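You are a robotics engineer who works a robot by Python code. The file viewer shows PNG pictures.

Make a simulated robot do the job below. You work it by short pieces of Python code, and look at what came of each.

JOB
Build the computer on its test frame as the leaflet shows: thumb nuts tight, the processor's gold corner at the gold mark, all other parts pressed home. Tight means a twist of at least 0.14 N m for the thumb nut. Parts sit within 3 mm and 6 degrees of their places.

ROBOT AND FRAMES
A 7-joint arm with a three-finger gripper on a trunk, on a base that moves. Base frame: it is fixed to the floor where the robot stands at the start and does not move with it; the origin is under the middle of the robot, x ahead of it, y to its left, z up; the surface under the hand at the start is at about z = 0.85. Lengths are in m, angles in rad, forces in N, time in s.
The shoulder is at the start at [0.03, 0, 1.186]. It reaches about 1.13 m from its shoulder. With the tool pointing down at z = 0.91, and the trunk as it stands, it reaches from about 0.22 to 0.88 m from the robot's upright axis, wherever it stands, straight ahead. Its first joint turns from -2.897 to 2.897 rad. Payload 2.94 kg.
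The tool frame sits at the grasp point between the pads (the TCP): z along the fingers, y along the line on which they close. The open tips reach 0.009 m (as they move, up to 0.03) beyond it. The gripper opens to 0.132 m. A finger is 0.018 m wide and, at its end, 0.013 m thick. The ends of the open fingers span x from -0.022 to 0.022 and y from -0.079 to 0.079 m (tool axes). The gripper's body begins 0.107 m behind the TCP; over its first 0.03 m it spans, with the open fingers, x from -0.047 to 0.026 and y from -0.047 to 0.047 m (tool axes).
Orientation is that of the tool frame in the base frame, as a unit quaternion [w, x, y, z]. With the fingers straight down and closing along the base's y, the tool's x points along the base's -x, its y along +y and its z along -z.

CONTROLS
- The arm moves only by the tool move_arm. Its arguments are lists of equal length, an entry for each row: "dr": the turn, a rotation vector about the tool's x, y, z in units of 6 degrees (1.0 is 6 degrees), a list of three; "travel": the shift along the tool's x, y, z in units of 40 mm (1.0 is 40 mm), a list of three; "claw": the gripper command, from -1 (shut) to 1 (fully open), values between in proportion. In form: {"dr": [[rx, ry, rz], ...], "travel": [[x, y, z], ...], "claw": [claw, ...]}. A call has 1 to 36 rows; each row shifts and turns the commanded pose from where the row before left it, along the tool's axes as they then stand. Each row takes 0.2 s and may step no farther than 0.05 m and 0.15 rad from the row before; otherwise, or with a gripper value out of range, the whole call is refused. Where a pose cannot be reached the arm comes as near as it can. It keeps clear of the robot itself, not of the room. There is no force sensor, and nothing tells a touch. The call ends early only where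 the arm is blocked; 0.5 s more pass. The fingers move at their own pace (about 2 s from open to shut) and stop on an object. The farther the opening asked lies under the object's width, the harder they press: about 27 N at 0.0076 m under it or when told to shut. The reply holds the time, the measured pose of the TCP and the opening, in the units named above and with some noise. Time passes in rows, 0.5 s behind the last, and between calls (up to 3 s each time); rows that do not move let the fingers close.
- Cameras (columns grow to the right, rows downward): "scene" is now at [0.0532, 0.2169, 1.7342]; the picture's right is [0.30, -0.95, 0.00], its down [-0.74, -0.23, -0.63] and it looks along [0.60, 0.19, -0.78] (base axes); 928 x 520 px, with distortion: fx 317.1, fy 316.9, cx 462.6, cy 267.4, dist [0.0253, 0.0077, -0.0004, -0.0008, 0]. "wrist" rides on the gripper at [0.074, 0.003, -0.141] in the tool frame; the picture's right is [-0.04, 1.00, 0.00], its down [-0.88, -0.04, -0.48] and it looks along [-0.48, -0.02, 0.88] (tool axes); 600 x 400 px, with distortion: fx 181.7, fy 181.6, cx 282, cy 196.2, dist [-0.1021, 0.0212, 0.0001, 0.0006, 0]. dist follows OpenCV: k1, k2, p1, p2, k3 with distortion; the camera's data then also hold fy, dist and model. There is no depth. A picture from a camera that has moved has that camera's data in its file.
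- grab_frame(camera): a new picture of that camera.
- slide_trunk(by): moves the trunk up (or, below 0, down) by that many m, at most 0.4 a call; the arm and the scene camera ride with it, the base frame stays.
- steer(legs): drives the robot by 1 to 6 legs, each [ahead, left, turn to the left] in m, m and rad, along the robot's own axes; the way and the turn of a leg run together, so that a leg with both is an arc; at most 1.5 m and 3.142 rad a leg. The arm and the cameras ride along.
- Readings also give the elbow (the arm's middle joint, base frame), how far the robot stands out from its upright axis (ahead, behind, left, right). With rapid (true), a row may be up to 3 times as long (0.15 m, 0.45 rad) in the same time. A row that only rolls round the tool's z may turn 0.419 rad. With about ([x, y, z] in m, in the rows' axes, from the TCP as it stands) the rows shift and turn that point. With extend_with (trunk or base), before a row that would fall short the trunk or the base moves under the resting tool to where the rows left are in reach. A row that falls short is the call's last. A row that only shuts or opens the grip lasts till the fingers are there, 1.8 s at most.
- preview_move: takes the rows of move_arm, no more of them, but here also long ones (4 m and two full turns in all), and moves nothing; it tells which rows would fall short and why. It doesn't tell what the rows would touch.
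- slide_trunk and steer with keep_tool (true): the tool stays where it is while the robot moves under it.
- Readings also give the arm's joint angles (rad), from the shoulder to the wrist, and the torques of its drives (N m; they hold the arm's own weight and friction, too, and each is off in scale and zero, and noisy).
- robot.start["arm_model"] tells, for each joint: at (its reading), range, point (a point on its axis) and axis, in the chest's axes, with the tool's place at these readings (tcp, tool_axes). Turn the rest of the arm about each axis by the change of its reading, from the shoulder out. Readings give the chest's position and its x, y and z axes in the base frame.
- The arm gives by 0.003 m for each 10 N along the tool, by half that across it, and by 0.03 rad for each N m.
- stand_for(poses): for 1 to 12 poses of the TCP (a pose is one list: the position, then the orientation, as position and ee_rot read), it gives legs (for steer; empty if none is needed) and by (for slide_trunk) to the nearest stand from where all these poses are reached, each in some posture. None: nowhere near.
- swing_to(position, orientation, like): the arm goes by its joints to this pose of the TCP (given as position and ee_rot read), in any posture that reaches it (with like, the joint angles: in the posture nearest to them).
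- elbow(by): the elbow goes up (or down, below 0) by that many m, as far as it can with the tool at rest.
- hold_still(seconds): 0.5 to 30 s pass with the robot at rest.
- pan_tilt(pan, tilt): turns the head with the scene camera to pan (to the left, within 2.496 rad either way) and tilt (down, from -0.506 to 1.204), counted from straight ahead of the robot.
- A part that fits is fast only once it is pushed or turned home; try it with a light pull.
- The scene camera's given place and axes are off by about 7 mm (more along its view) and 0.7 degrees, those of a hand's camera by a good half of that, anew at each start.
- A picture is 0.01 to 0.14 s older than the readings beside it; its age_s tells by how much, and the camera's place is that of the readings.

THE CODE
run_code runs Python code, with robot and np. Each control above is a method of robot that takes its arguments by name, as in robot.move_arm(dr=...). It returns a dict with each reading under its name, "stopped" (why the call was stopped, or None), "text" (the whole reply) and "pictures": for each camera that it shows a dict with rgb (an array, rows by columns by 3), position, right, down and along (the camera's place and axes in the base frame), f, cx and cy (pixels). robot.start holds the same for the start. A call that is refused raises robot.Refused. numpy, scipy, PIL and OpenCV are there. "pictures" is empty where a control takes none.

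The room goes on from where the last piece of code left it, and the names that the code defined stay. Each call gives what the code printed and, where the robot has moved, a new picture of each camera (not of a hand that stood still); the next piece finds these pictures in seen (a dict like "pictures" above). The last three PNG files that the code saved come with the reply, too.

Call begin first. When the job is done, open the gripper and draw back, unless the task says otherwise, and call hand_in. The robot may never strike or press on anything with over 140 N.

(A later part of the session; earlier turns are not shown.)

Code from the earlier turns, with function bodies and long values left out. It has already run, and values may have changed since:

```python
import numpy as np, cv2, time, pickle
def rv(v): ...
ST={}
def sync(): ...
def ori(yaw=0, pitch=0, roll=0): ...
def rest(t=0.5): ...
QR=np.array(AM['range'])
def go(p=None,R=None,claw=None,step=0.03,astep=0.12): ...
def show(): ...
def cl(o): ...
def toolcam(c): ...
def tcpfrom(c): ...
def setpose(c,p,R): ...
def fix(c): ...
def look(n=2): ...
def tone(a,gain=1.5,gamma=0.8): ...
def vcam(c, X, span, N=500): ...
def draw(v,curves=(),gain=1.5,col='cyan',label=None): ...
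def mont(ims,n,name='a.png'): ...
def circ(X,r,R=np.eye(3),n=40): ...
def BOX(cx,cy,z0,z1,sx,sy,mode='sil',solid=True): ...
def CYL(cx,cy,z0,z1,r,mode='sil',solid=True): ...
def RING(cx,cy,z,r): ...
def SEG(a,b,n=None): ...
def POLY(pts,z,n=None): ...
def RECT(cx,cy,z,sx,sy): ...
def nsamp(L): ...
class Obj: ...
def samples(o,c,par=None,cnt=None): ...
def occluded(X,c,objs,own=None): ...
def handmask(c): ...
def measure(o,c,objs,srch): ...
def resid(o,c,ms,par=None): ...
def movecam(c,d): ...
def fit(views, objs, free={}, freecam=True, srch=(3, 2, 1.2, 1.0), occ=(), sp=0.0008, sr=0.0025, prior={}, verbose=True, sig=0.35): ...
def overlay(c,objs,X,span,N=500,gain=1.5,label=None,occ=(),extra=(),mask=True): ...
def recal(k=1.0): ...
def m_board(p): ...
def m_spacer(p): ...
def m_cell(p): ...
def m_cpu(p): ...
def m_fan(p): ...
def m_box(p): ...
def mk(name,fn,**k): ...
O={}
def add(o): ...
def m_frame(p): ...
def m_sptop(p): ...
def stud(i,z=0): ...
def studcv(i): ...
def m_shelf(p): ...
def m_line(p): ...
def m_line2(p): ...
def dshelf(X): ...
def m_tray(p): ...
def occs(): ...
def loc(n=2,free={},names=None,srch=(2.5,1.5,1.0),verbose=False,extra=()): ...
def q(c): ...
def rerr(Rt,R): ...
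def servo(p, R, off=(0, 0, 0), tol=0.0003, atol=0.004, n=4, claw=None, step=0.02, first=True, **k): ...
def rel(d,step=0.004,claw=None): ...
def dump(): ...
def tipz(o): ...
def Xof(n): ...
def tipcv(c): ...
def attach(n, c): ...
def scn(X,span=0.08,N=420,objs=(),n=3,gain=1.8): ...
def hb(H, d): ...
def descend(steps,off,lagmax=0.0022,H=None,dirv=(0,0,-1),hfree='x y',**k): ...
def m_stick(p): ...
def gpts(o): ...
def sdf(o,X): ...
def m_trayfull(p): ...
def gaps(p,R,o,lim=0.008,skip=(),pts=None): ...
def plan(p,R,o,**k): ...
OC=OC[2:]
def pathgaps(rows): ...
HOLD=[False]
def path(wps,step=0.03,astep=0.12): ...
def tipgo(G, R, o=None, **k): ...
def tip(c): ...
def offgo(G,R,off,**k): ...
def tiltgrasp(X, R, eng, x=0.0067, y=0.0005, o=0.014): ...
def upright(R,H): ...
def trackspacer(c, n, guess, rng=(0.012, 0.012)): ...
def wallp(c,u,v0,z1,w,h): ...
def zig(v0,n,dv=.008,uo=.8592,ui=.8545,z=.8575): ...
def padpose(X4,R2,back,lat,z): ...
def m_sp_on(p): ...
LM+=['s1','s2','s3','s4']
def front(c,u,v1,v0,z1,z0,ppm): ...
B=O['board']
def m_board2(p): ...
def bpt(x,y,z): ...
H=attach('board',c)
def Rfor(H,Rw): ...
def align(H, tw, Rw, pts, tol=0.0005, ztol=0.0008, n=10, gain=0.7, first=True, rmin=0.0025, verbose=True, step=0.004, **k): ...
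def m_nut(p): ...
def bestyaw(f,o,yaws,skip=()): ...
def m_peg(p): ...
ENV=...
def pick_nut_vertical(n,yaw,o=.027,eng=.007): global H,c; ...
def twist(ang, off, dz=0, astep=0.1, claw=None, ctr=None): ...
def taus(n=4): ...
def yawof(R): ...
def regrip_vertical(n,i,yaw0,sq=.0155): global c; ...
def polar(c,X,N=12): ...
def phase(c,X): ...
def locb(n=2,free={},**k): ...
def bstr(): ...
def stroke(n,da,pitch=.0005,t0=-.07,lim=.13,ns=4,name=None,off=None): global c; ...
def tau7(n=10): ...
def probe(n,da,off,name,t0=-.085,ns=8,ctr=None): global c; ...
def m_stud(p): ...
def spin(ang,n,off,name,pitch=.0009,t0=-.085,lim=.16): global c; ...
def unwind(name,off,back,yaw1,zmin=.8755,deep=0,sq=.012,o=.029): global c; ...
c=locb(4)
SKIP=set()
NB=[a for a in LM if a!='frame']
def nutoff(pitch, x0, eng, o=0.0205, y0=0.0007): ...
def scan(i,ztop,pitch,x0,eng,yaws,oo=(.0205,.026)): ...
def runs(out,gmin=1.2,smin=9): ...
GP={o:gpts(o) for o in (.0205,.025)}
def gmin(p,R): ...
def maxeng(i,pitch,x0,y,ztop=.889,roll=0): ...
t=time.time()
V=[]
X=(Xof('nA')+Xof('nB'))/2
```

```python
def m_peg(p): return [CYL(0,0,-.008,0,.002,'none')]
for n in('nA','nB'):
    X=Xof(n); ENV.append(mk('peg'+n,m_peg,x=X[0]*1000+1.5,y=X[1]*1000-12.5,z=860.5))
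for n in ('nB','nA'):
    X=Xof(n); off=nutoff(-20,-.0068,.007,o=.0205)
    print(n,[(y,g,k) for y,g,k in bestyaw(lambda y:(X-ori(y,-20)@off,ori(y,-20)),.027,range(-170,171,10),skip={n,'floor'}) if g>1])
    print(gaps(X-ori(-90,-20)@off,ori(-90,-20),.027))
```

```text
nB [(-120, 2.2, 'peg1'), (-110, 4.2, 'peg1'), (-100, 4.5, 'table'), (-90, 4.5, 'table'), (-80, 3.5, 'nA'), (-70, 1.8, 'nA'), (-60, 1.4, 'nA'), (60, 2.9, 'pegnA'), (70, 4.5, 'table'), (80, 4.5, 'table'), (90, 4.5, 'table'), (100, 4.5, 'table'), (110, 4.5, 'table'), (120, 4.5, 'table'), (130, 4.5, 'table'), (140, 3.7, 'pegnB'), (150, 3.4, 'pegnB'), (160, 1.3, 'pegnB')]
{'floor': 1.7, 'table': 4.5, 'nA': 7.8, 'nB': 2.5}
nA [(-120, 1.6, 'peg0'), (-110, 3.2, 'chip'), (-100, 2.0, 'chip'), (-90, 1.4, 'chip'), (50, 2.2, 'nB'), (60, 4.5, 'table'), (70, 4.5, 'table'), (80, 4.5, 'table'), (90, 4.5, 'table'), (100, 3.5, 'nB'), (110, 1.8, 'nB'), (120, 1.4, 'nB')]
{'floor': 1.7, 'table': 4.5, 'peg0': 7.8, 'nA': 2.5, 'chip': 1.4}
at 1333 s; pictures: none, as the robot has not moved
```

```python
ENV[:]=[e for e in ENV if not e.name.startswith('pegn')]
src='''
def pick_at(n,R,off,o,sq,hover=.012,free='x y',lift=.03,tol=.0006):
    global H,c,SKIP
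    SKIP=set(); X=Xof(n); nb=[a for a in LM if a!='frame']
    offgo(X+[0,0,hover+.025],R,off,claw=cl(o))
    c=servo(X+[0,0,hover],R,off=off,tol=.0008,n=2,free={n:free},verbose=True,step=.01,names=nb); X=Xof(n)
    c=servo(X+[0,0,.003],R,off=off,tol=.0007,n=3,step=.004,names=nb)
    c=servo(X,R,off=off,tol=tol,n=3,step=.004,names=nb); print(gaps(c['p'],c['R'],o))
    SKIP={n}
    go(claw=cl(sq)); rest(.5); show(); LM.remove(n); nb.remove(n); c=loc(3,names=nb); H=attach(n,c); print(H); O[n].par['z']=0; HOLD[0]=True
    fit([c],[H],{H.name:'x y'},freecam=False,srch=(2,1.2,1))
    rel([0,0,.008],step=.003); rel([0,0,lift],step=.015); c=loc(3,names=nb); h=H.copy(); fit([c],[h],{h.name:'x y'},freecam=False,srch=(2,1.2,1)); H=h; SKIP=set()
'''
open('lib26.py','w').write(src); exec(src)
OFFR=nutoff(-20,-.0068,.0065); print(OFFR)
pick_at('nB',ori(-100,-20),OFFR,.027,.012,hover=.014)
print(H); show()
mont([overlay(c,[H],H.wpose(c)[0],.05,N=500,extra=tipcv(c))],1)
```

```text
[-0.0046  0.0007  0.0239]
nB x=582.22(0.17) y=-33.59(0.18) n 48 med 0.20
  servo [-0.7   0.86  1.62] [-1.7  4.6 -1.4] sd [0.09 0.12 0.23]
nB x=582.16(0.17) y=-33.52(0.18) n 47 med 0.18
  servo [-0.64 -0.71 -0.17] [ 0.9  5.8 -1.6] sd [0.1  0.12 0.23]
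nB x=582.25(0.17) y=-33.60(0.18) n 48 med 0.19
  servo [-0.33  0.14 -0.21] [-0.1  4.7 -1.7] sd [0.1  0.12 0.24]
  servo [ 0.22 -1.55 -0.07] [ 0.   4.6 -1.8] sd [0.07 0.09 0.21]
  servo [0.76 0.45 0.34] [ 0.   5.2 -1.3] sd [0.07 0.09 0.21]
  servo [0.18 0.44 0.14] [-0.5  5.9 -1.8] sd [0.08 0.1  0.21]
  servo [ 0.2  -0.52  0.25] [ 7.9 -6.8 -2.2] sd [0.07 0.09 0.2 ]
  servo [-0.21  0.7  -0.27] [ 6.7 -6.7 -1.7] sd [0.07 0.09 0.2 ]
  servo [-0.26 -0.47  0.6 ] [ 6.8 -6.5 -2. ] sd [0.07 0.09 0.2 ]
  servo [ 0.16  0.46 -1.02] [ 6.9 -6.2 -1.7] sd [0.07 0.09 0.2 ]
{'floor': 3.2, 'table': 6.0, 'peg1': 6.5, 'nB': 2.4}
p [ 0.5825 -0.0371  0.8928] err mm [1.  2.3 0.8] rot [-0.01   0.005 -0.002] open 0.0221 q [-0.01 -0.1   0.91  1.18  0.38  1.12  1.58] clr 0.070
nB_h x=-4.55 y=1.03 z=25.18 rx=0.00d ry=0.00d rz=0.00d h=9.30 r=10.30 rh=2.70
nB_h x=-4.55(0.18) y=0.60(0.19) n 38 med 0.25
nB_h x=-5.02(0.17) y=0.26(0.21) n 38 med 0.22
nB_h x=-5.02 y=0.26 z=25.18 rx=0.00d ry=0.00d rz=0.00d h=9.30 r=10.30 rh=2.70
p [ 0.5824 -0.0375  0.9313] err mm [0.9 1.9 1.3] rot [-0.009  0.003 -0.002] open 0.0221 q [-0.01 -0.1   0.86  1.16  0.36  1.18  1.61] clr 0.057
at 1344 s; pictures: scene, wrist, a.png
```

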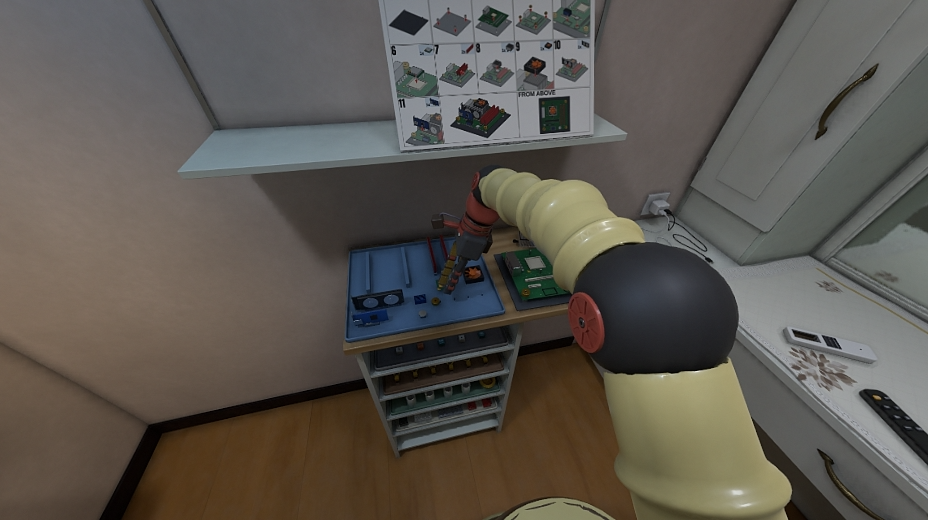

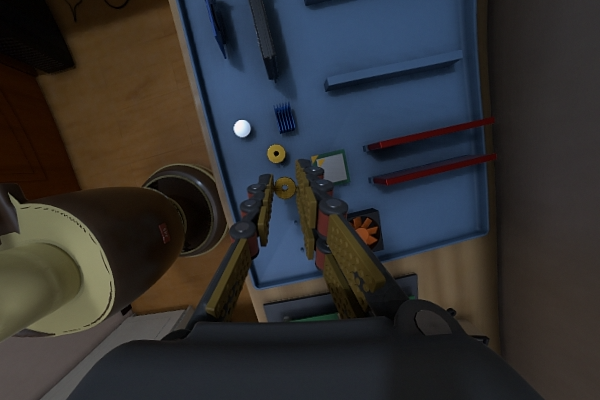

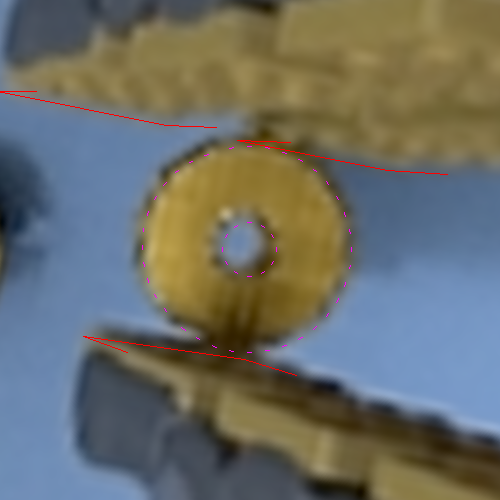

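```python
NB=[a for a in LM if a!='frame']
H.par['r']=.0106; fit([c],[H],{H.name:'x y'},freecam=False,srch=(2,1.2,1))
R=upright(ori(-170,-20),H); off=hb(H,.014)
offgo([.60,-.10,.925],R,off,astep=.14)
offgo([.64,-.39,.925],R,off)
c1=locb(3); show()
S=stud(3,0); S[2]=.8885
plan(S+[-.02,0,.014]-R@off,R,.022)
offgo(S+[-.025,0,.014],R,off,step=.015); c2=locb(3); show()
fit([c1,c2],[O[k] for k in LM],{'board':'x y rz','frame':'x y rz'},srch=(2,1.2,1),sp=.0007,sr=.0025,occ=OC+[H]); print(stud(3),bpt(.082,-.082,0))
mont([overlay(v,[B,H],stud(3,.028),.06,N=500,extra=studcv(3)) for v in (c1,c2)],2)
```

```text
nB_h x=-4.98(0.19) y=0.17(0.25) n 36 med 0.35
p [ 0.6377 -0.3901  0.9665] err mm [0.7 2.4 2.3] rot [-0.003  0.002 -0.003] open 0.0221 q [0.47 0.05 0.74 1.03 0.25 1.06 2.4 ] clr 0.035
gaps {} shelf 0.032 q [0.43 0.2  0.71 0.91 0.23 1.05 2.44]
p [ 0.6791 -0.3964  0.9414] err mm [-0.8 -0.7 -0.3] rot [-0.001  0.004 -0.001] open 0.0221 q [0.44 0.18 0.71 0.94 0.24 1.05 2.42] clr 0.037
frame x=627.20(0.17) y=-309.03(0.18) rz=-0.36(0.08)d n 115 med 0.20
board x=626.00(0.13) y=-309.10(0.11) rz=-0.44(0.06)d n 808 med 0.20
[ 0.7087 -0.3915  0.8566] [ 0.7074 -0.3917  0.8753]
at 1350 s; pictures: scene, wrist, a.png
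```

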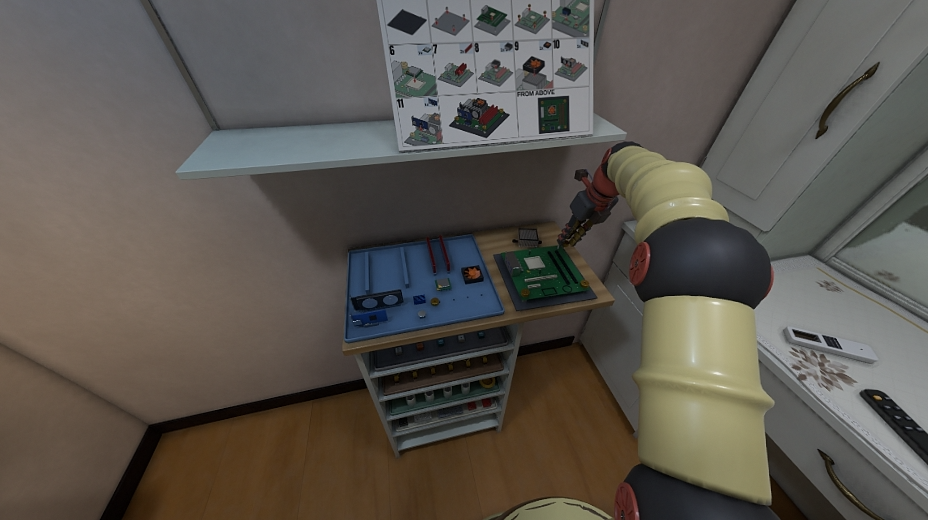

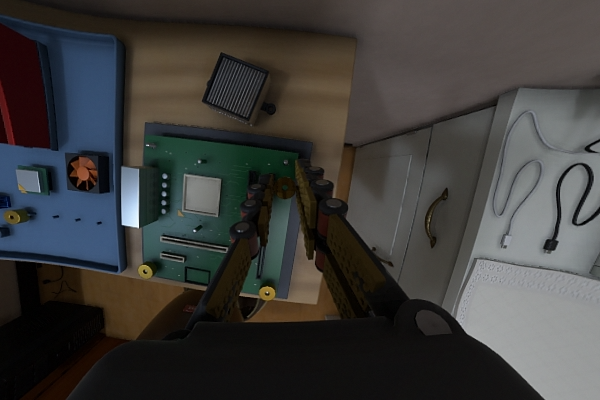

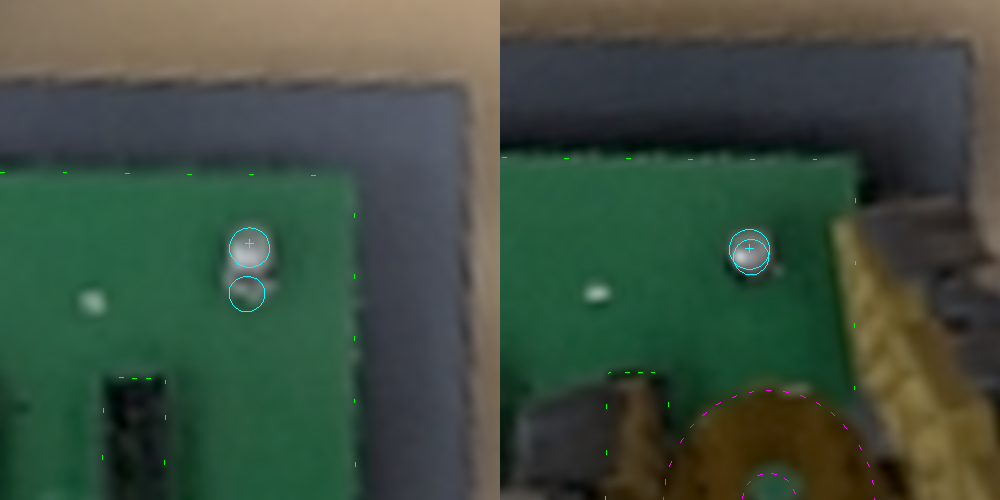

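```python
S=stud(3,0)+[-.0004,0,0]; S[2]=.8905
offgo(S+[0,0,.006],R,off,step=.01)
c=servo(S,R,off=off,tol=.0005,atol=.01,n=5,step=.004,names=NB); show()
mont([overlay(c,[B,H],stud(3,.035),.04,N=500,extra=studcv(3),gain=2.2)],1)
```

```text
servo [ 0.22  1.07 -1.46] [-4.5  1.8  0.5] sd [0.16 0.1  0.23]
  servo [-0.48 -0.09  0.63] [-4.1  1.   0.6] sd [0.16 0.11 0.22]
  servo [ 0.55  0.54 -0.46] [-4.4  1.8  0.9] sd [0.15 0.11 0.22]
  servo [0.11 0.37 0.43] [-4.3  1.8  1. ] sd [0.16 0.1  0.22]
  servo [ 0.03  0.28 -0.07] [-4.4  2.   1. ] sd [0.16 0.11 0.23]
p [ 0.705  -0.3937  0.9286] err mm [-0.6 -1.4 -0.1] rot [-0.002  0.002 -0.001] open 0.0221 q [0.43 0.26 0.68 0.88 0.23 1.05 2.45] clr 0.017
at 1355 s; pictures: scene, wrist, a.png
```

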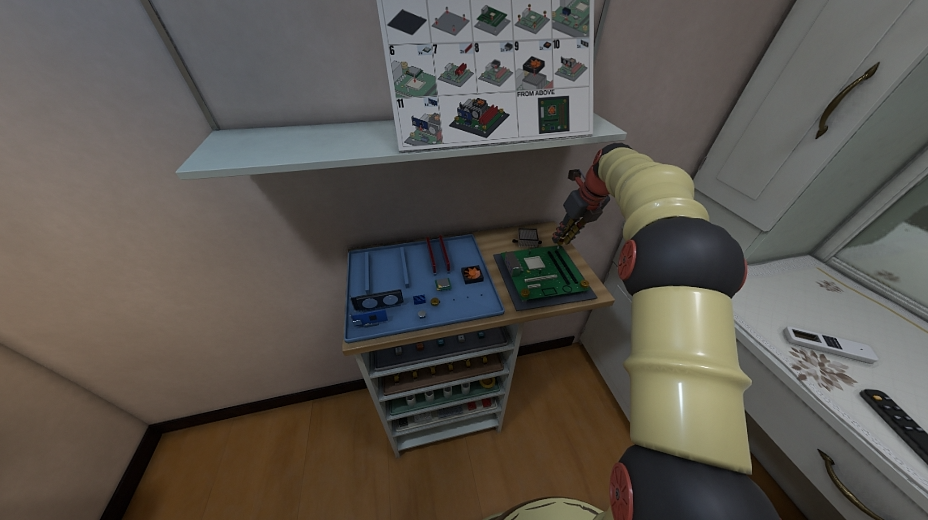

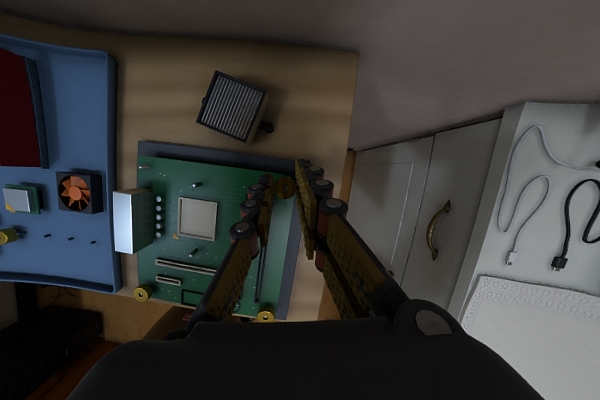

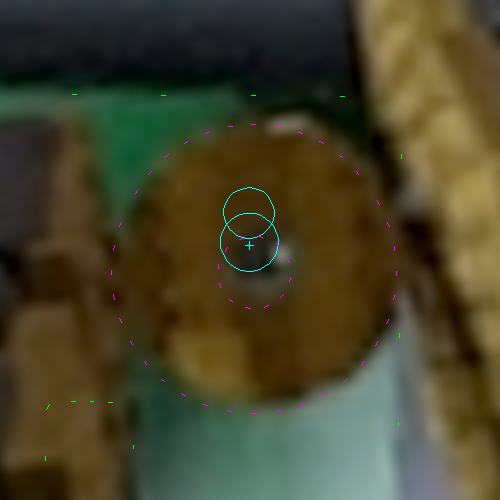

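```python
c=loc(6,names=NB); h=H.copy(); fit([c],[h],{h.name:'x y'},freecam=False,srch=(2,1.2,1))
H=h; off=hb(H,.014)
c=servo(S,R,off=off,tol=.0005,atol=.01,n=3,first=False,names=NB)
SKIP={'frame'}
c,ok=descend([.002,.002,.002,.002,.002,.0015,.001,.001,.001],off,lagmax=.0016,H=H,names=NB)
print(ok)
mont([overlay(c,[B,H],stud(3,.035),.04,N=500,extra=studcv(3),gain=2.2)],1)
```

```text
nB_h x=-4.39(0.17) y=1.05(0.23) n 36 med 0.13
  servo [-0.66  1.05 -0.26] [-4.4  2.   1. ] sd [0.16 0.11 0.23]
  servo [-0.02 -0.44 -0.06] [-4.1  1.9  1.2] sd [0.16 0.1  0.22]
[ 707.85 -391.34  887.51] lag -1.05 dtau [-0.3  2.7 -1.5] o 0.0221 [-0.02  0.02]
[ 708.52 -391.11  887.29] lag 0.73 dtau [ 0.6  3.4 -0.2] o 0.0221 [-0.03 -0.02]
[ 708.18 -391.4   883.85] lag -0.71 dtau [-0.1  2.9 -0.2] o 0.0221 [-0.13  0.17]
[ 708.1  -391.41  882.39] lag -0.17 dtau [1.3 3.7 0.2] o 0.0221 [-0.15  0.1 ]
[ 708.12 -391.38  882.31] lag 1.75 dtau [0.5 4.2 0.9] o 0.0221 [-0.2   0.06]
False
at 1358 s; pictures: scene, wrist, a.png
```

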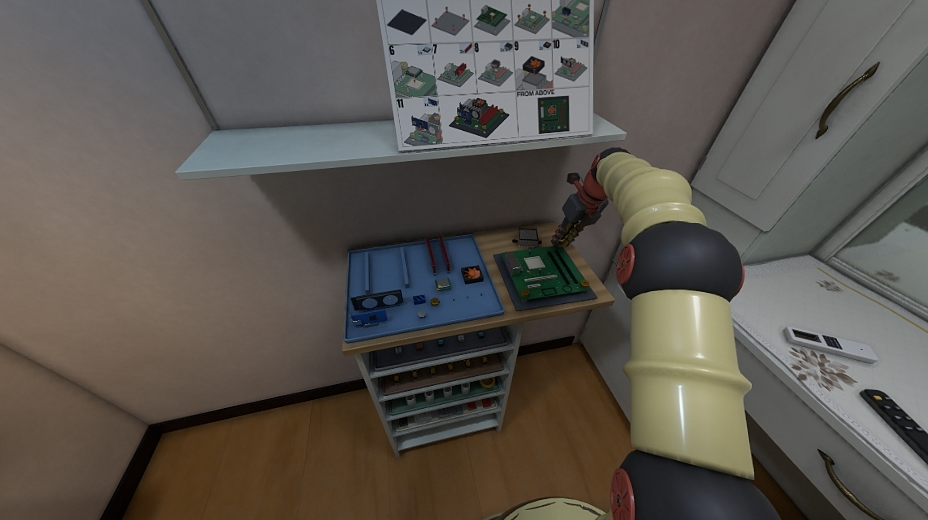

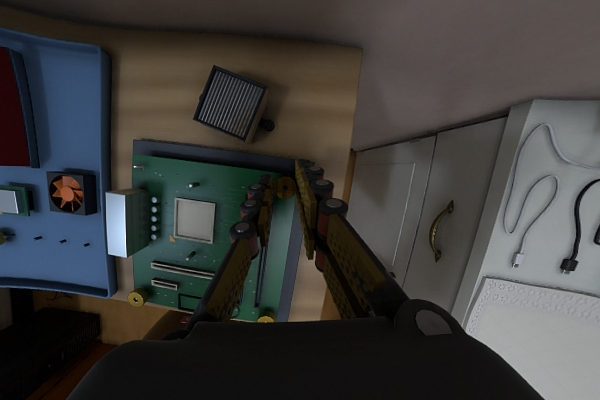

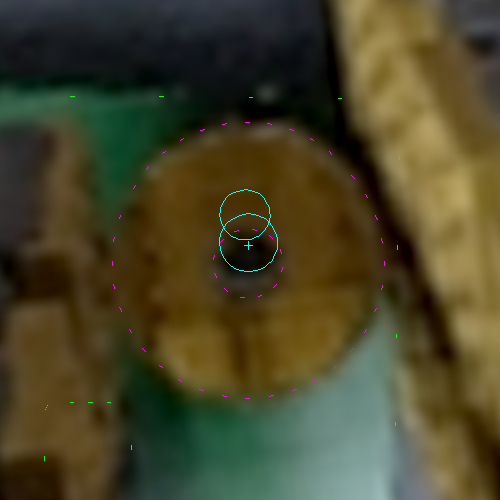

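```python
c,ok=descend([.001,.001,.001,.001,.001],off,lagmax=.0016,H=H,names=NB)
print(ok); show()
```

```text
[ 708.22 -391.42  880.78] lag -0.53 dtau [ 0.7 -0.  -0.2] o 0.0221 [-0.15 -0.03]
[ 708.47 -391.74  878.46] lag -1.85 dtau [0.3 0.8 0. ] o 0.0221 [ 0.24 -0.06]
[ 708.49 -391.75  878.52] lag -0.79 dtau [ 1.1  0.5 -0.7] o 0.0221 [ 0.28 -0.12]
[ 708.49 -391.73  878.5 ] lag 0.19 dtau [1.6 1.4 0.9] o 0.0221 [ 0.3  -0.12]
[ 708.47 -391.74  878.48] lag 1.17 dtau [3.  2.2 1.3] o 0.0221 [ 0.21 -0.03]
True
p [ 0.7044 -0.3926  0.9167] err mm [-0.7 -1.1  3.2] rot [-0.006  0.    -0.002] open 0.0221 q [0.42 0.23 0.74 0.87 0.23 1.02 2.45] clr 0.023
at 1360 s; pictures: scene, wrist
```

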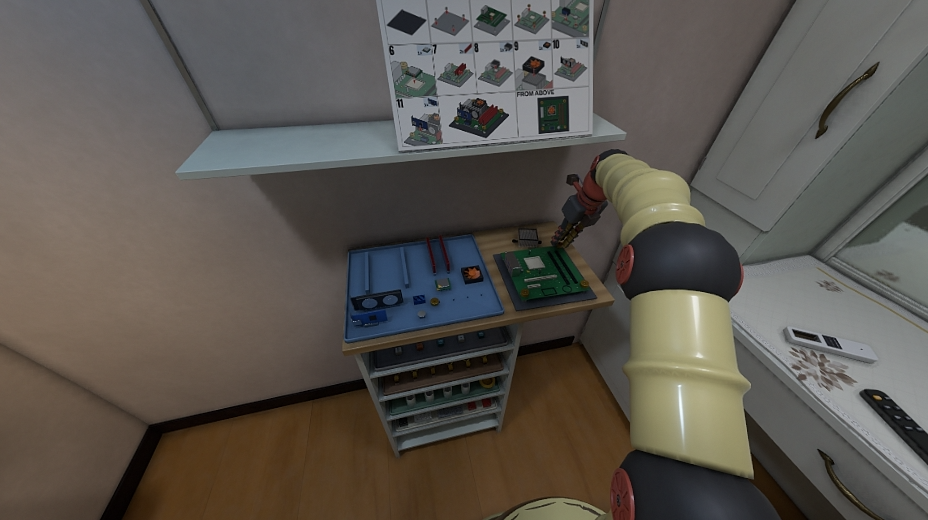

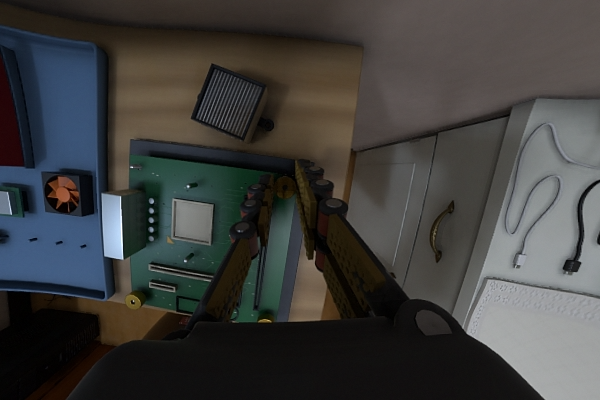

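```python
rel([0,0,.0015]); SKIP={'frame','nB'}
NBn=O['nB']; NBn.par.update(x=.7085,y=-.3917,z=.8925,on=1,r=.0106)
offt=hb(H,.004)
for k in range(3):
    twist(-8,offt,astep=.07); t1=ST['tau'][6]+.085; c=locb(3); x=c['p']+c['R']@off; y=yawof(c['R']); ph,am=phase(c,Xof('nB'))
    h=H.copy(); fit([c],[h],{h.name:'x y'},freecam=False,srch=(2,1.2,1),verbose=False)
    print('yaw %.1f'%y,np.round(x*1000,2),'first %.2f'%t1,'o',ST['open'],'ph %.1f inhand %.1f (%.2f)'%(ph,(ph-y)%30,am),bstr(),np.round(h.pose()[0]*1000,1))
show()
```

```text
yaw -177.9 [ 708.73 -391.51  878.22] first -0.02 o 0.0221 ph 3.3 inhand 1.2 (0.06) B 626.3 -309.1 -0.49 [-4.2  1.  25.2]
yaw 174.1 [ 708.81 -391.7   878.54] first -0.02 o 0.0221 ph -8.4 inhand 27.5 (0.12) B 626.5 -309.3 -0.33 [-4.1  1.  25.2]
Traceback (most recent call last):
  File "code134", line 5, in <module>
    twist(-8,offt,astep=.07); t1=ST['tau'][6]+.085; c=locb(3); x=c['p']+c['R']@off; y=yawof(c['R']); ph,am=phase(c,Xof('nB'))
    ~~~~~^^^^^^^^^^^^^^^^^^^
RuntimeError: wrist joints [0.3623 0.204  0.7457 0.9153 0.0642 0.9335 2.988 ] at row 1
at 1362 s; pictures: scene, wrist
```

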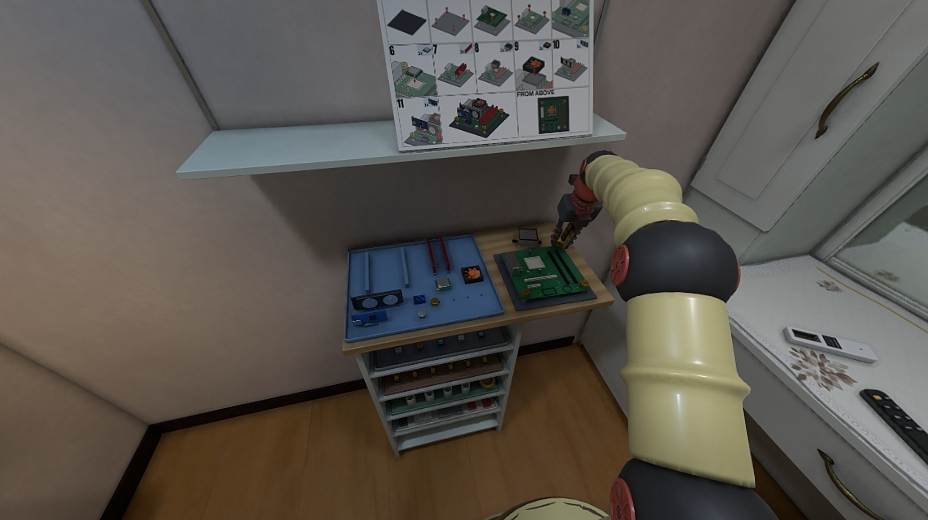

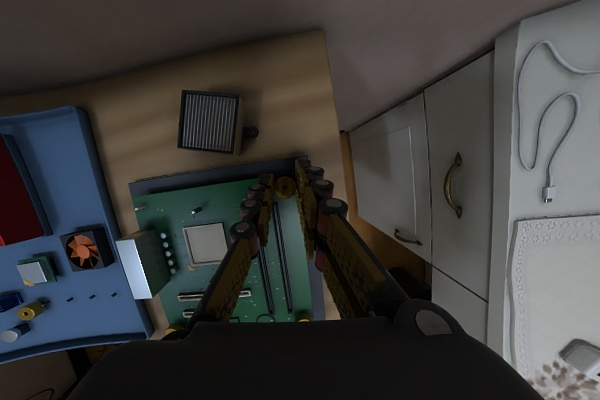

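```python
src='''
def yaw180(R): return (yawof(R)+0)%360-360
TURN={}
def cycle(name,y0,y1,pitch=-20,x0=-.0068,eng=.0065,sq=.014,o=.027,zseat=.8892,steps=1,tolx=.0007,zt=.001,ns=0,ywrap=yaw180):
    global c
    N=O[name]; off=nutoff(pitch,x0,eng); nb=[a for a in LM if a not in('frame',name)]
    if HOLD[0]: go(claw=cl(o)); HOLD[0]=False
    twist(y0-ywrap(rv(-ST['ba'])@ST['cR']),off,astep=.14)
    for it in range(4):
        c=locb(2,free={name:'x y'}); X=Xof(name); e=X-(c['p']+c['R']@off); a=rerr(ori(y0,pitch),c['R'])
        if np.linalg.norm(e)>.006: raise RuntimeError('nut not where expected %s'%e)
        if (np.linalg.norm(e[:2])<tolx and abs(e[2])<zt and np.linalg.norm(a)<.02) or it==3: break
        if np.linalg.norm(a)<.02: a=a*0
        R2=rv(a)@ST['cR']; go(ST['cp']+ST['cR']@off+e*.8-R2@off,R2)
    ST['bp']=ST['cp']-c['p']; ST['ba']=rerr(ST['cR'],c['R']); p0,a0=phase(c,X); ya=ywrap(c['R'])
    go(claw=cl(sq)); HOLD[0]=True; s='%s it%d e%s ph %.0f(%.2f) ih %.0f |'%(name,it,np.round(e*1000,1),p0%30,a0,(p0-ya)%30); T=[]
    for k in range(steps):
        da=(y1-y0)/steps; dz=.0008*da/360 if N.par['z']>zseat else 0
        twist(da,off,dz=dz,astep=.1); t=[ST['tau'][6]+.085]+list(tau7(ns)+.085); T.append(t[0]); N.par['z']+=dz
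        c=locb(2,free={name:'x y'}); X=Xof(name); y=ywrap(c['R']); p1,a1=phase(c,X); h=(X-c['p'])@c['R']-off
        s+=(' y %.0f t %s o %.1f ph %.0f(%.2f) ih %.0f d%s'%(y,np.round(t,2),ST['open']*1000,p1%30,a1,(p1-y)%30,np.round(h*1000,1)))+('' if steps==1 else chr(10)+'      ')
    TURN[name]=TURN.get(name,0)+(y0-y1); print(s,bstr(),'tot',TURN[name]); return T
'''
open('lib27.py','w').write(src); exec(src)
rel([0,0,.0005]); TURN['nB']=16
for k in range(3): cycle('nB',-143,-190)
show()
mont([overlay(c,[B,NBn],Xof('nB'),.06,N=500,extra=tipcv(c),gain=2.2)],1)
```

```text
nB it1 e[ 0.1 -0.4 -0.1] ph 21(0.14) ih 13 | y -190 t [-0.02] o 22.0 ph 25(0.08) ih 5 d[0.  0.3 0.4] B 626.4 -309.5 -0.34 tot 63
Traceback (most recent call last):
  File "code135", line 26, in <module>
    for k in range(3): cycle('nB',-143,-190)
                       ~~~~~^^^^^^^^^^^^^^^^
RuntimeError: shelf clearance 0.008 at row 5 [ 0.7066 -0.3935  0.9158]
at 1370 s; pictures: scene, wrist
```

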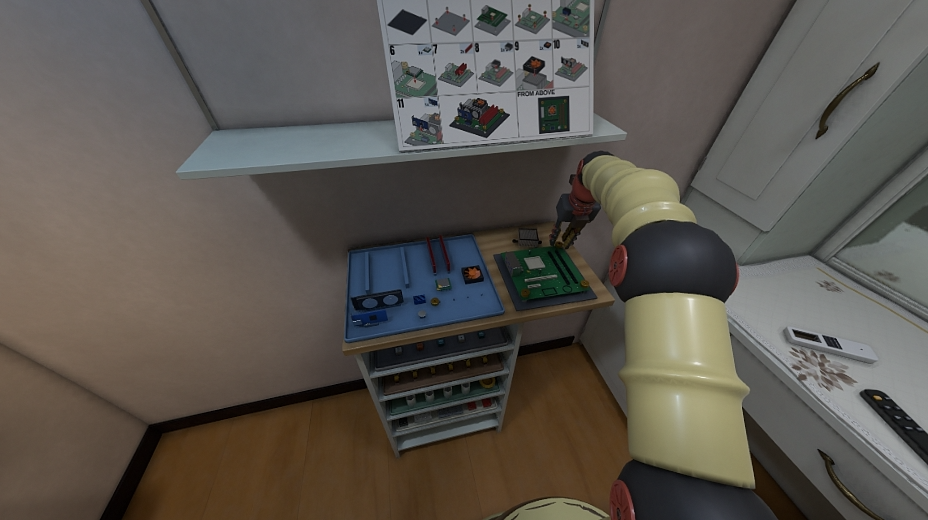

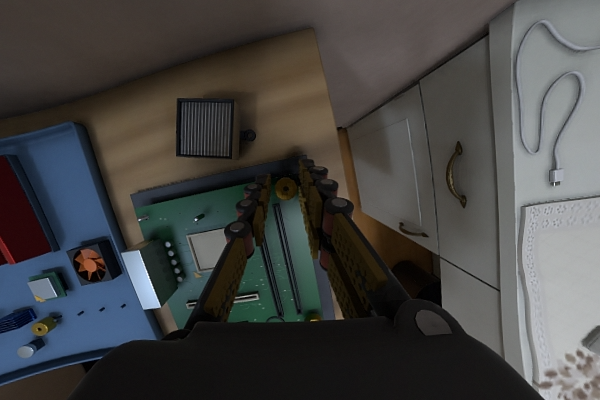

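```python
off=nutoff(-21,-.0068,.0065); offgo(Xof('nB'),ori(-189,-21),off,step=.004)
t=time.time()
for k in range(6): cycle('nB',-144,-189,pitch=-21)
show(); print(time.time()-t)
mont([overlay(c,[B,NBn],Xof('nB'),.06,N=500,extra=tipcv(c),gain=2.2)],1)
```

```text
nB it2 e[-0.3  0.2 -0.3] ph 2(0.14) ih 26 | y -189 t [0.02] o 22.2 ph 20(0.12) ih 29 d[-0.5  0.2  0.4] B 626.3 -309.5 -0.34 tot 108
nB it2 e[ 0.1 -0.7 -0.8] ph 17(0.10) ih 11 | y -189 t [-0.08] o 21.8 ph 2(0.07) ih 11 d[-0.4  0.3  1.1] B 626.7 -309.4 -0.25 tot 153
nB it1 e[-0.2  0.   0. ] ph 5(0.15) ih 29 | y -189 t [-0.1] o 22.1 ph 17(0.12) ih 26 d[0.2 0.3 0.3] B 626.7 -309.5 -0.24 tot 198
nB it1 e[-0.1 -0.4  0.5] ph 15(0.14) ih 9 | y -189 t [-0.15] o 22.0 ph 1(0.06) ih 10 d[-0.   0.3 -0. ] B 626.6 -309.5 -0.29 tot 243
nB it1 e[-0.1 -0.2  0.8] ph 0(0.09) ih 24 | y -189 t [-0.04] o 22.0 ph 17(0.13) ih 26 d[0.2 0.3 0.1] B 626.6 -309.4 -0.26 tot 288
nB it2 e[0.3 0.5 0.1] ph 16(0.09) ih 10 | y -189 t [-0.12] o 21.8 ph 28(0.09) ih 7 d[-0.1  0.3  0.1] B 626.5 -309.3 -0.35 tot 333
p [ 0.7053 -0.3903  0.915 ] err mm [ 1.2 -1.7  2.8] rot [-0.01   0.003 -0.001] open 0.0218 q [0.38 0.18 0.75 0.94 0.1  0.9  2.86] clr 0.029
118.6237096786499
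at 1410 s; pictures: scene, wrist, a.png
```

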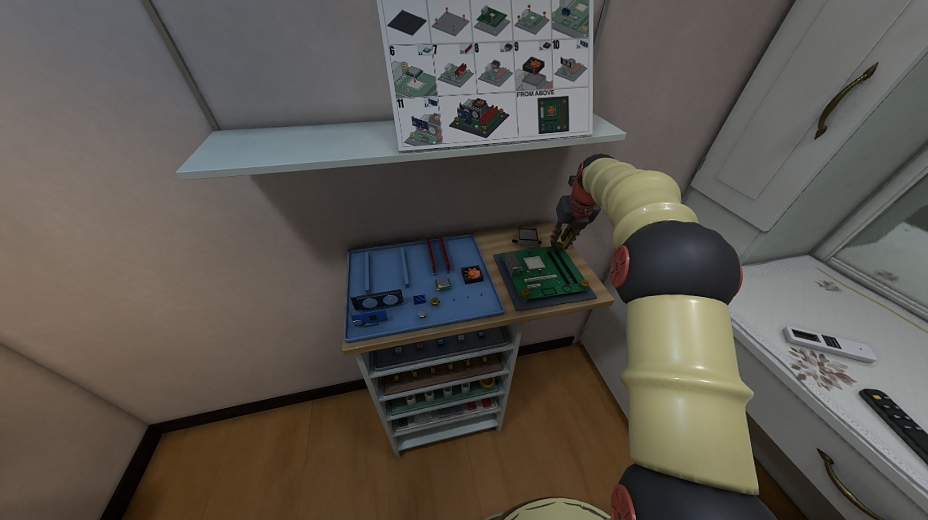

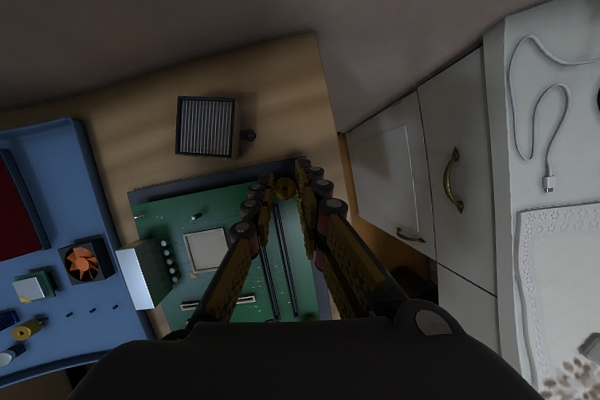

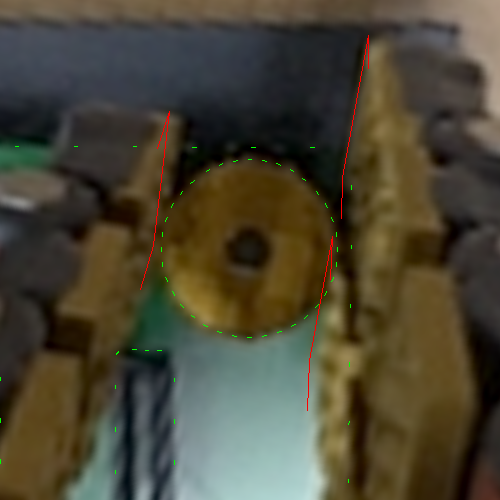

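```python
for k in range(6): cycle('nB',-144,-189,pitch=-21)
off=nutoff(-21,-.0068,.0065); c=locb(3); x0=c['p']+c['R']@off; tau0=taus(3)
for d in (.002,.002,.0015):
    rel([0,0,d]); c=locb(3); print(np.round((c['p']+c['R']@off-x0)*1000,2),np.round((taus(2)-tau0)[1:4],1),ST['open'])
rel([0,0,-.0055]); c=locb(3); print(np.round((c['p']+c['R']@off-x0)*1000,2),bstr())
```

```text
nB it1 e[-0.3 -0.4  0.1] ph 29(0.13) ih 23 | y -189 t [-0.06] o 21.5 ph 17(0.09) ih 26 d[-1.   0.2 -0. ] B 626.7 -309.5 -0.24 tot 378
nB it1 e[-0.1 -0.3  0.4] ph 17(0.11) ih 10 | y -189 t [-0.] o 22.1 ph 29(0.10) ih 8 d[-0.6  0.2 -0.2] B 626.5 -309.5 -0.32 tot 423
nB it0 e[ 0.4  0.5 -0.7] ph 2(0.12) ih 26 | y -189 t [-0.] o 21.3 ph 18(0.10) ih 27 d[-0.1  0.3  0.8] B 626.7 -309.4 -0.27 tot 468
nB it2 e[0.4 0.1 0.2] ph 16(0.16) ih 10 | y -189 t [0.08] o 21.5 ph 26(0.07) ih 5 d[0.1 0.3 0.3] B 626.7 -309.5 -0.27 tot 513
nB it0 e[-0.1  0.3 -0.9] ph 0(0.14) ih 24 | y -189 t [-0.06] o 21.7 ph 16(0.09) ih 25 d[0.3 0.3 0.3] B 626.7 -309.6 -0.28 tot 558
nB it2 e[ 0.2 -0.2  0.4] ph 12(0.16) ih 6 | y -189 t [-0.03] o 21.8 ph 1(0.10) ih 10 d[ 0.6  0.3 -0.2] B 626.6 -309.4 -0.28 tot 603
[ 0.06  0.02 -0.02] [-2.8 -0.8 -0.7] 0.0218
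[0.06 0.07 0.  ] [-6.3 -5.3 -3.2] 0.0218
[ 1.37 -0.02  3.59] [-5.3 -3.9 -2.9] 0.0204
time: 1455.2
position: [0.8062, -0.0404, 0.9201]
ee_rot: [-0.023, 0.972, 0.147, 0.184]
opening: 0.0204
joint angles: [0.377, 0.183, 0.728, 0.965, 0.096, 0.895, 2.868]
joint torques: [2.95, -28.29, -23.18, -13.47, 0.05, -0.9, -0.17]
elbow: [0.3013, -0.0975, 1.2592]
joints allow a turn about the tool's z of: [0.0, -5.76]
trunk travel left (down, up): [0.0, 0.54]
robot x, y, heading: [0.0326, -0.1287, 0.449]
stands out: [0.768, 0.302, 0.273, 0.299]
chest position: [0.0356, -0.1273, 0.9327]
chest axes: [[0.9006, 0.4346, -0.005], [-0.4346, 0.9006, 0.0005], [0.0047, 0.0017, 1.0]]
head pan, tilt: [-0.199, 0.752] [ 0.0058 -0.0042  0.0104] [-0.0146 -0.0002  0.0006]
Traceback (most recent call last):
  File "code137", line 5, in <module>
    rel([0,0,-.0055]); c=locb(3); print(np.round((c['p']+c['R']@off-x0)*1000,2),bstr())
    ~~~^^^^^^^^^^^^^^
RuntimeError: move not as commanded
at 1455 s; pictures: scene, wrist
```

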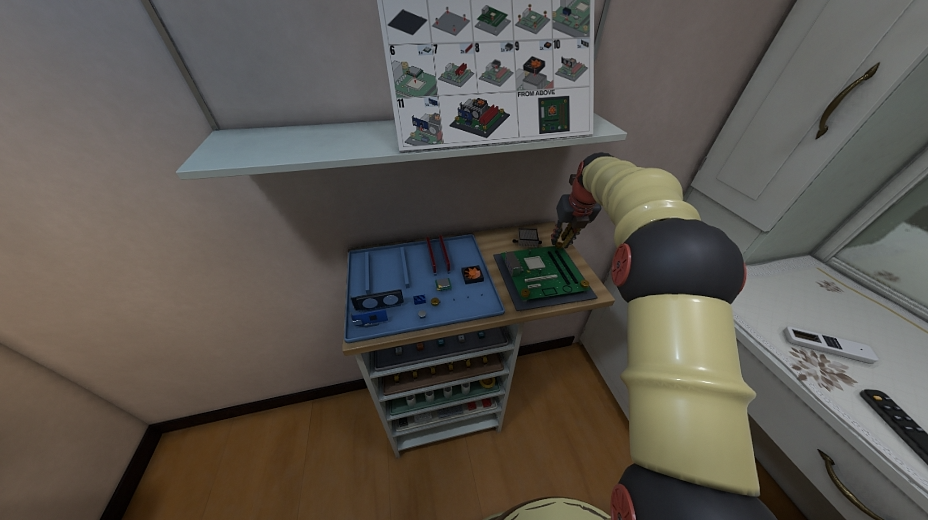

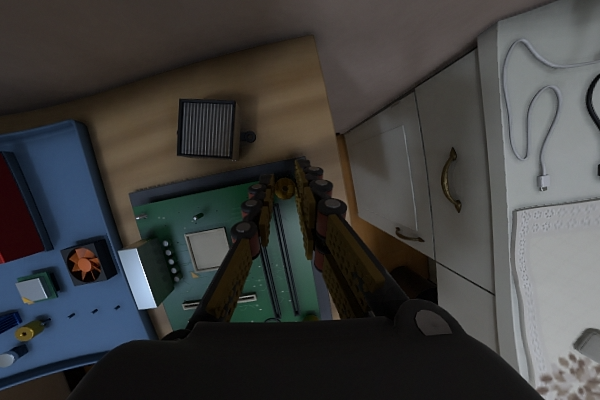

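```python
rel([0,0,.006]); show()
go(claw=cl(.027)); HOLD[0]=False; rest(.5); show(); sync(); ST['bp']=np.zeros(3); ST['ba']=np.zeros(3)
c=locb(3,free={'nB':'x y'},verbose=True); x=c['p']+c['R']@off; print((x-Xof('nB'))*1000, rerr(ori(-189,-21),c['R']))
ST['bp']=ST['cp']-c['p']; ST['ba']=rerr(ST['cR'],c['R'])
c=servo(Xof('nB'),ori(-189,-21),off=off,tol=.0008,n=3,step=.004,names=NB)
mont([overlay(c,[B,NBn],Xof('nB'),.06,N=500,extra=tipcv(c),gain=2.2)],1)
```

```text
p [ 0.7061 -0.3913  0.9201] err mm [ 0.1 -0.  -6. ] rot [0.001 0.004 0.   ] open 0.0204 q [0.38 0.18 0.72 0.96 0.1  0.9  2.87] clr 0.026
p [ 0.7047 -0.3925  0.9212] err mm [-1.4 -1.2 -4.9] rot [0.004 0.005 0.001] open 0.0263 q [0.38 0.19 0.72 0.96 0.1  0.91 2.87] clr 0.026
board x=626.83(0.26) y=-309.59(0.24) rz=-0.22(0.10)d n 213 med 0.17
nB x=709.23(0.34) y=-391.87(0.32) n 36 med 0.11
[-0.5593 -0.1726  6.2912] [ 0.0092  0.0026 -0.0007]
  servo [ 0.01  0.35 -0.46] [-0.6  3.7 -0.7] sd [0.14 0.1  0.21]
at 1458 s; pictures: scene, wrist, a.png
```

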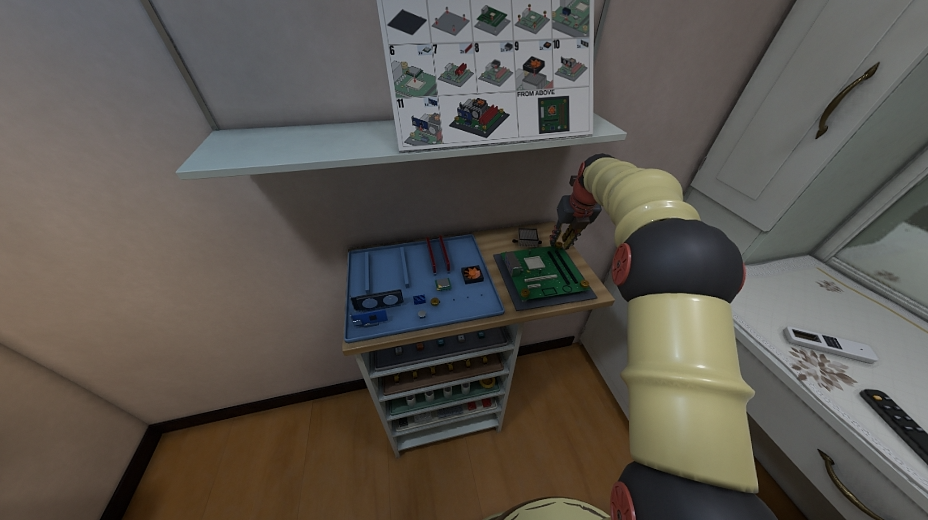

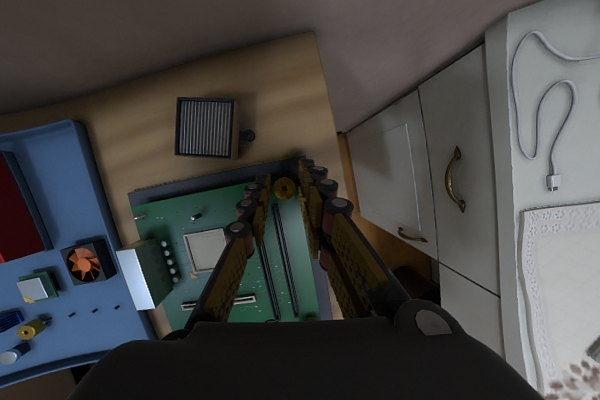

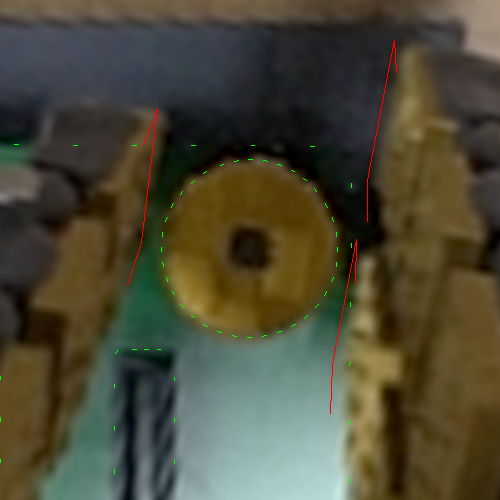

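```python
for k in range(9): cycle('nB',-144,-189,pitch=-21,sq=.013)
show()
```

```text
nB it0 e[0.2 0.7 0.2] ph 14(0.08) ih 8 | y -189 t [0.03] o 20.4 ph 1(0.03) ih 10 d[0.7 0.3 0.6] B 626.8 -309.4 -0.22 tot 648
nB it2 e[0.3 0.  0.5] ph 26(0.12) ih 20 | y -189 t [0.03] o 20.4 ph 12(0.11) ih 21 d[-0.5  0.3  0.1] B 627.0 -309.6 -0.25 tot 693
nB it1 e[ 0.1 -0.3  0.9] ph 14(0.17) ih 8 | y -189 t [0.06] o 20.7 ph 23(0.09) ih 1 d[ 0.3  0.4 -0.6] B 627.0 -309.5 -0.26 tot 738
nB it0 e[-0.3 -0.3  0.5] ph 29(0.08) ih 23 | y -189 t [0.03] o 20.7 ph 16(0.12) ih 25 d[0.2 0.3 1.3] B 627.0 -309.5 -0.20 tot 783
nB it0 e[ 0.2  0.2 -0.6] ph 10(0.11) ih 4 | y -189 t [-0.02] o 20.3 ph 26(0.12) ih 5 d[-0.5  0.3  0.4] B 627.1 -309.6 -0.22 tot 828
nB it1 e[0.4 0.  0.6] ph 25(0.09) ih 20 | y -189 t [0.02] o 20.4 ph 18(0.05) ih 27 d[-0.1  0.3 -0.1] B 627.1 -309.6 -0.19 tot 873
nB it0 e[-0.5 -0.2 -0.5] ph 12(0.18) ih 6 | y -189 t [0.1] o 20.4 ph 24(0.08) ih 3 d[-1.2  0.3  0.9] B 627.1 -309.5 -0.16 tot 918
nB it1 e[-0.6  0.2 -0.6] ph 28(0.08) ih 22 | y -189 t [-0.06] o 20.4 ph 13(0.10) ih 22 d[-0.4  0.3  0.9] B 627.0 -309.5 -0.20 tot 963
nB it3 e[ 0.4 -0.  -0.1] ph 15(0.12) ih 9 | y -189 t [0.01] o 20.5 ph 27(0.10) ih 6 d[-0.1  0.4  0.3] B 626.9 -309.5 -0.26 tot 1008
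p [ 0.705  -0.3911  0.9145] err mm [ 2.4 -0.5  3.5] rot [-0.008  0.006 -0.01 ] open 0.0205 q [0.38 0.2  0.72 0.96 0.1  0.91 2.87] clr 0.027
at 1514 s; pictures: scene, wrist
```

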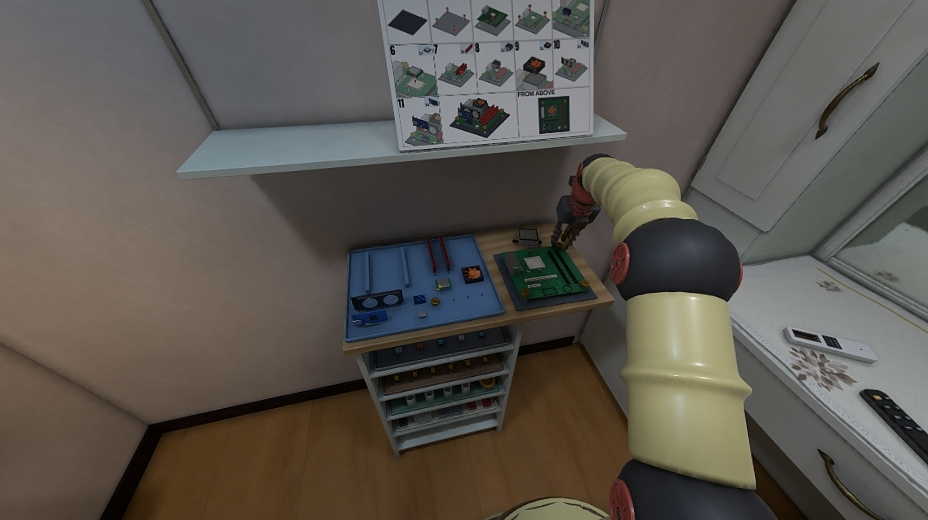

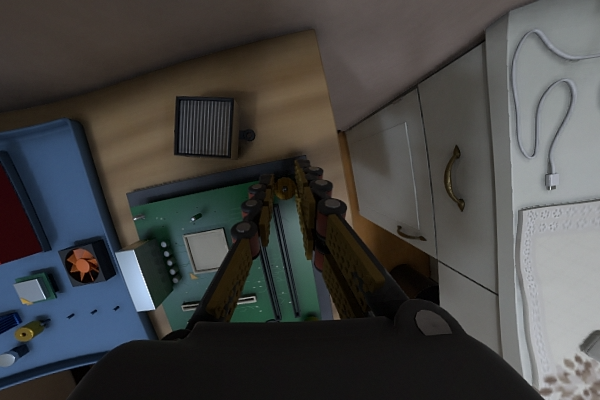

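```python
for k in range(8):
    T=cycle('nB',-145,-189,pitch=-21,sq=.013)
show(); print(NBn)
```

```text
nB it2 e[0.3 0.2 0.9] ph 26(0.12) ih 21 | y -189 t [-0.08] o 20.5 ph 15(0.12) ih 24 d[ 0.1  0.4 -0.5] B 626.9 -309.6 -0.22 tot 1052
nB it0 e[-0.   0.2  0.2] ph 13(0.10) ih 8 | y -189 t [0.08] o 20.1 ph 26(0.08) ih 5 d[-0.5  0.4 -0.5] B 627.0 -309.6 -0.19 tot 1096
nB it1 e[-0.2  0.1  0.1] ph 29(0.14) ih 24 | y -189 t [-0.02] o 20.4 ph 14(0.12) ih 23 d[-0.5  0.3  0.1] B 627.0 -309.5 -0.23 tot 1140
nB it2 e[0.5 0.4 0.7] ph 14(0.14) ih 10 | y -189 t [0.05] o 20.4 ph 1(0.04) ih 10 d[ 0.8  0.3 -1. ] B 626.7 -307.8 -0.30 tot 1184
nB it0 e[-0.3 -0.3 -0.4] ph 28(0.11) ih 23 | y -189 t [0.08] o 20.3 ph 13(0.08) ih 22 d[-0.7  0.3  0.2] B 626.9 -309.5 -0.27 tot 1228
nB it1 e[-0.2 -0.3 -0.1] ph 14(0.12) ih 10 | y -189 t [0.1] o 20.5 ph 25(0.08) ih 4 d[-0.2  0.3  0.5] B 627.0 -309.6 -0.22 tot 1272
nB it3 e[-0.1 -0.8  0.8] ph 29(0.16) ih 24 | y -189 t [0.01] o 20.4 ph 14(0.07) ih 23 d[-0.4  0.3  0.1] B 627.2 -309.7 -0.19 tot 1316
nB it0 e[-0.5 -0.5 -0.6] ph 13(0.08) ih 8 | y -188 t [-0.08] o 20.4 ph 25(0.09) ih 4 d[-0.3  0.3  0. ] B 627.0 -309.6 -0.26 tot 1360
p [ 0.7066 -0.3908  0.9133] err mm [ 7.  -3.2  6. ] rot [-0.002  0.012 -0.   ] open 0.0204 q [0.38 0.23 0.66 1.   0.1  0.9  2.86] clr 0.025
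nB x=709.49 y=-391.81 z=889.51 rx=0.00d ry=0.00d rz=0.00d h=9.30 r=10.60 rh=2.70 on=1000.00
at 1567 s; pictures: scene, wrist
```

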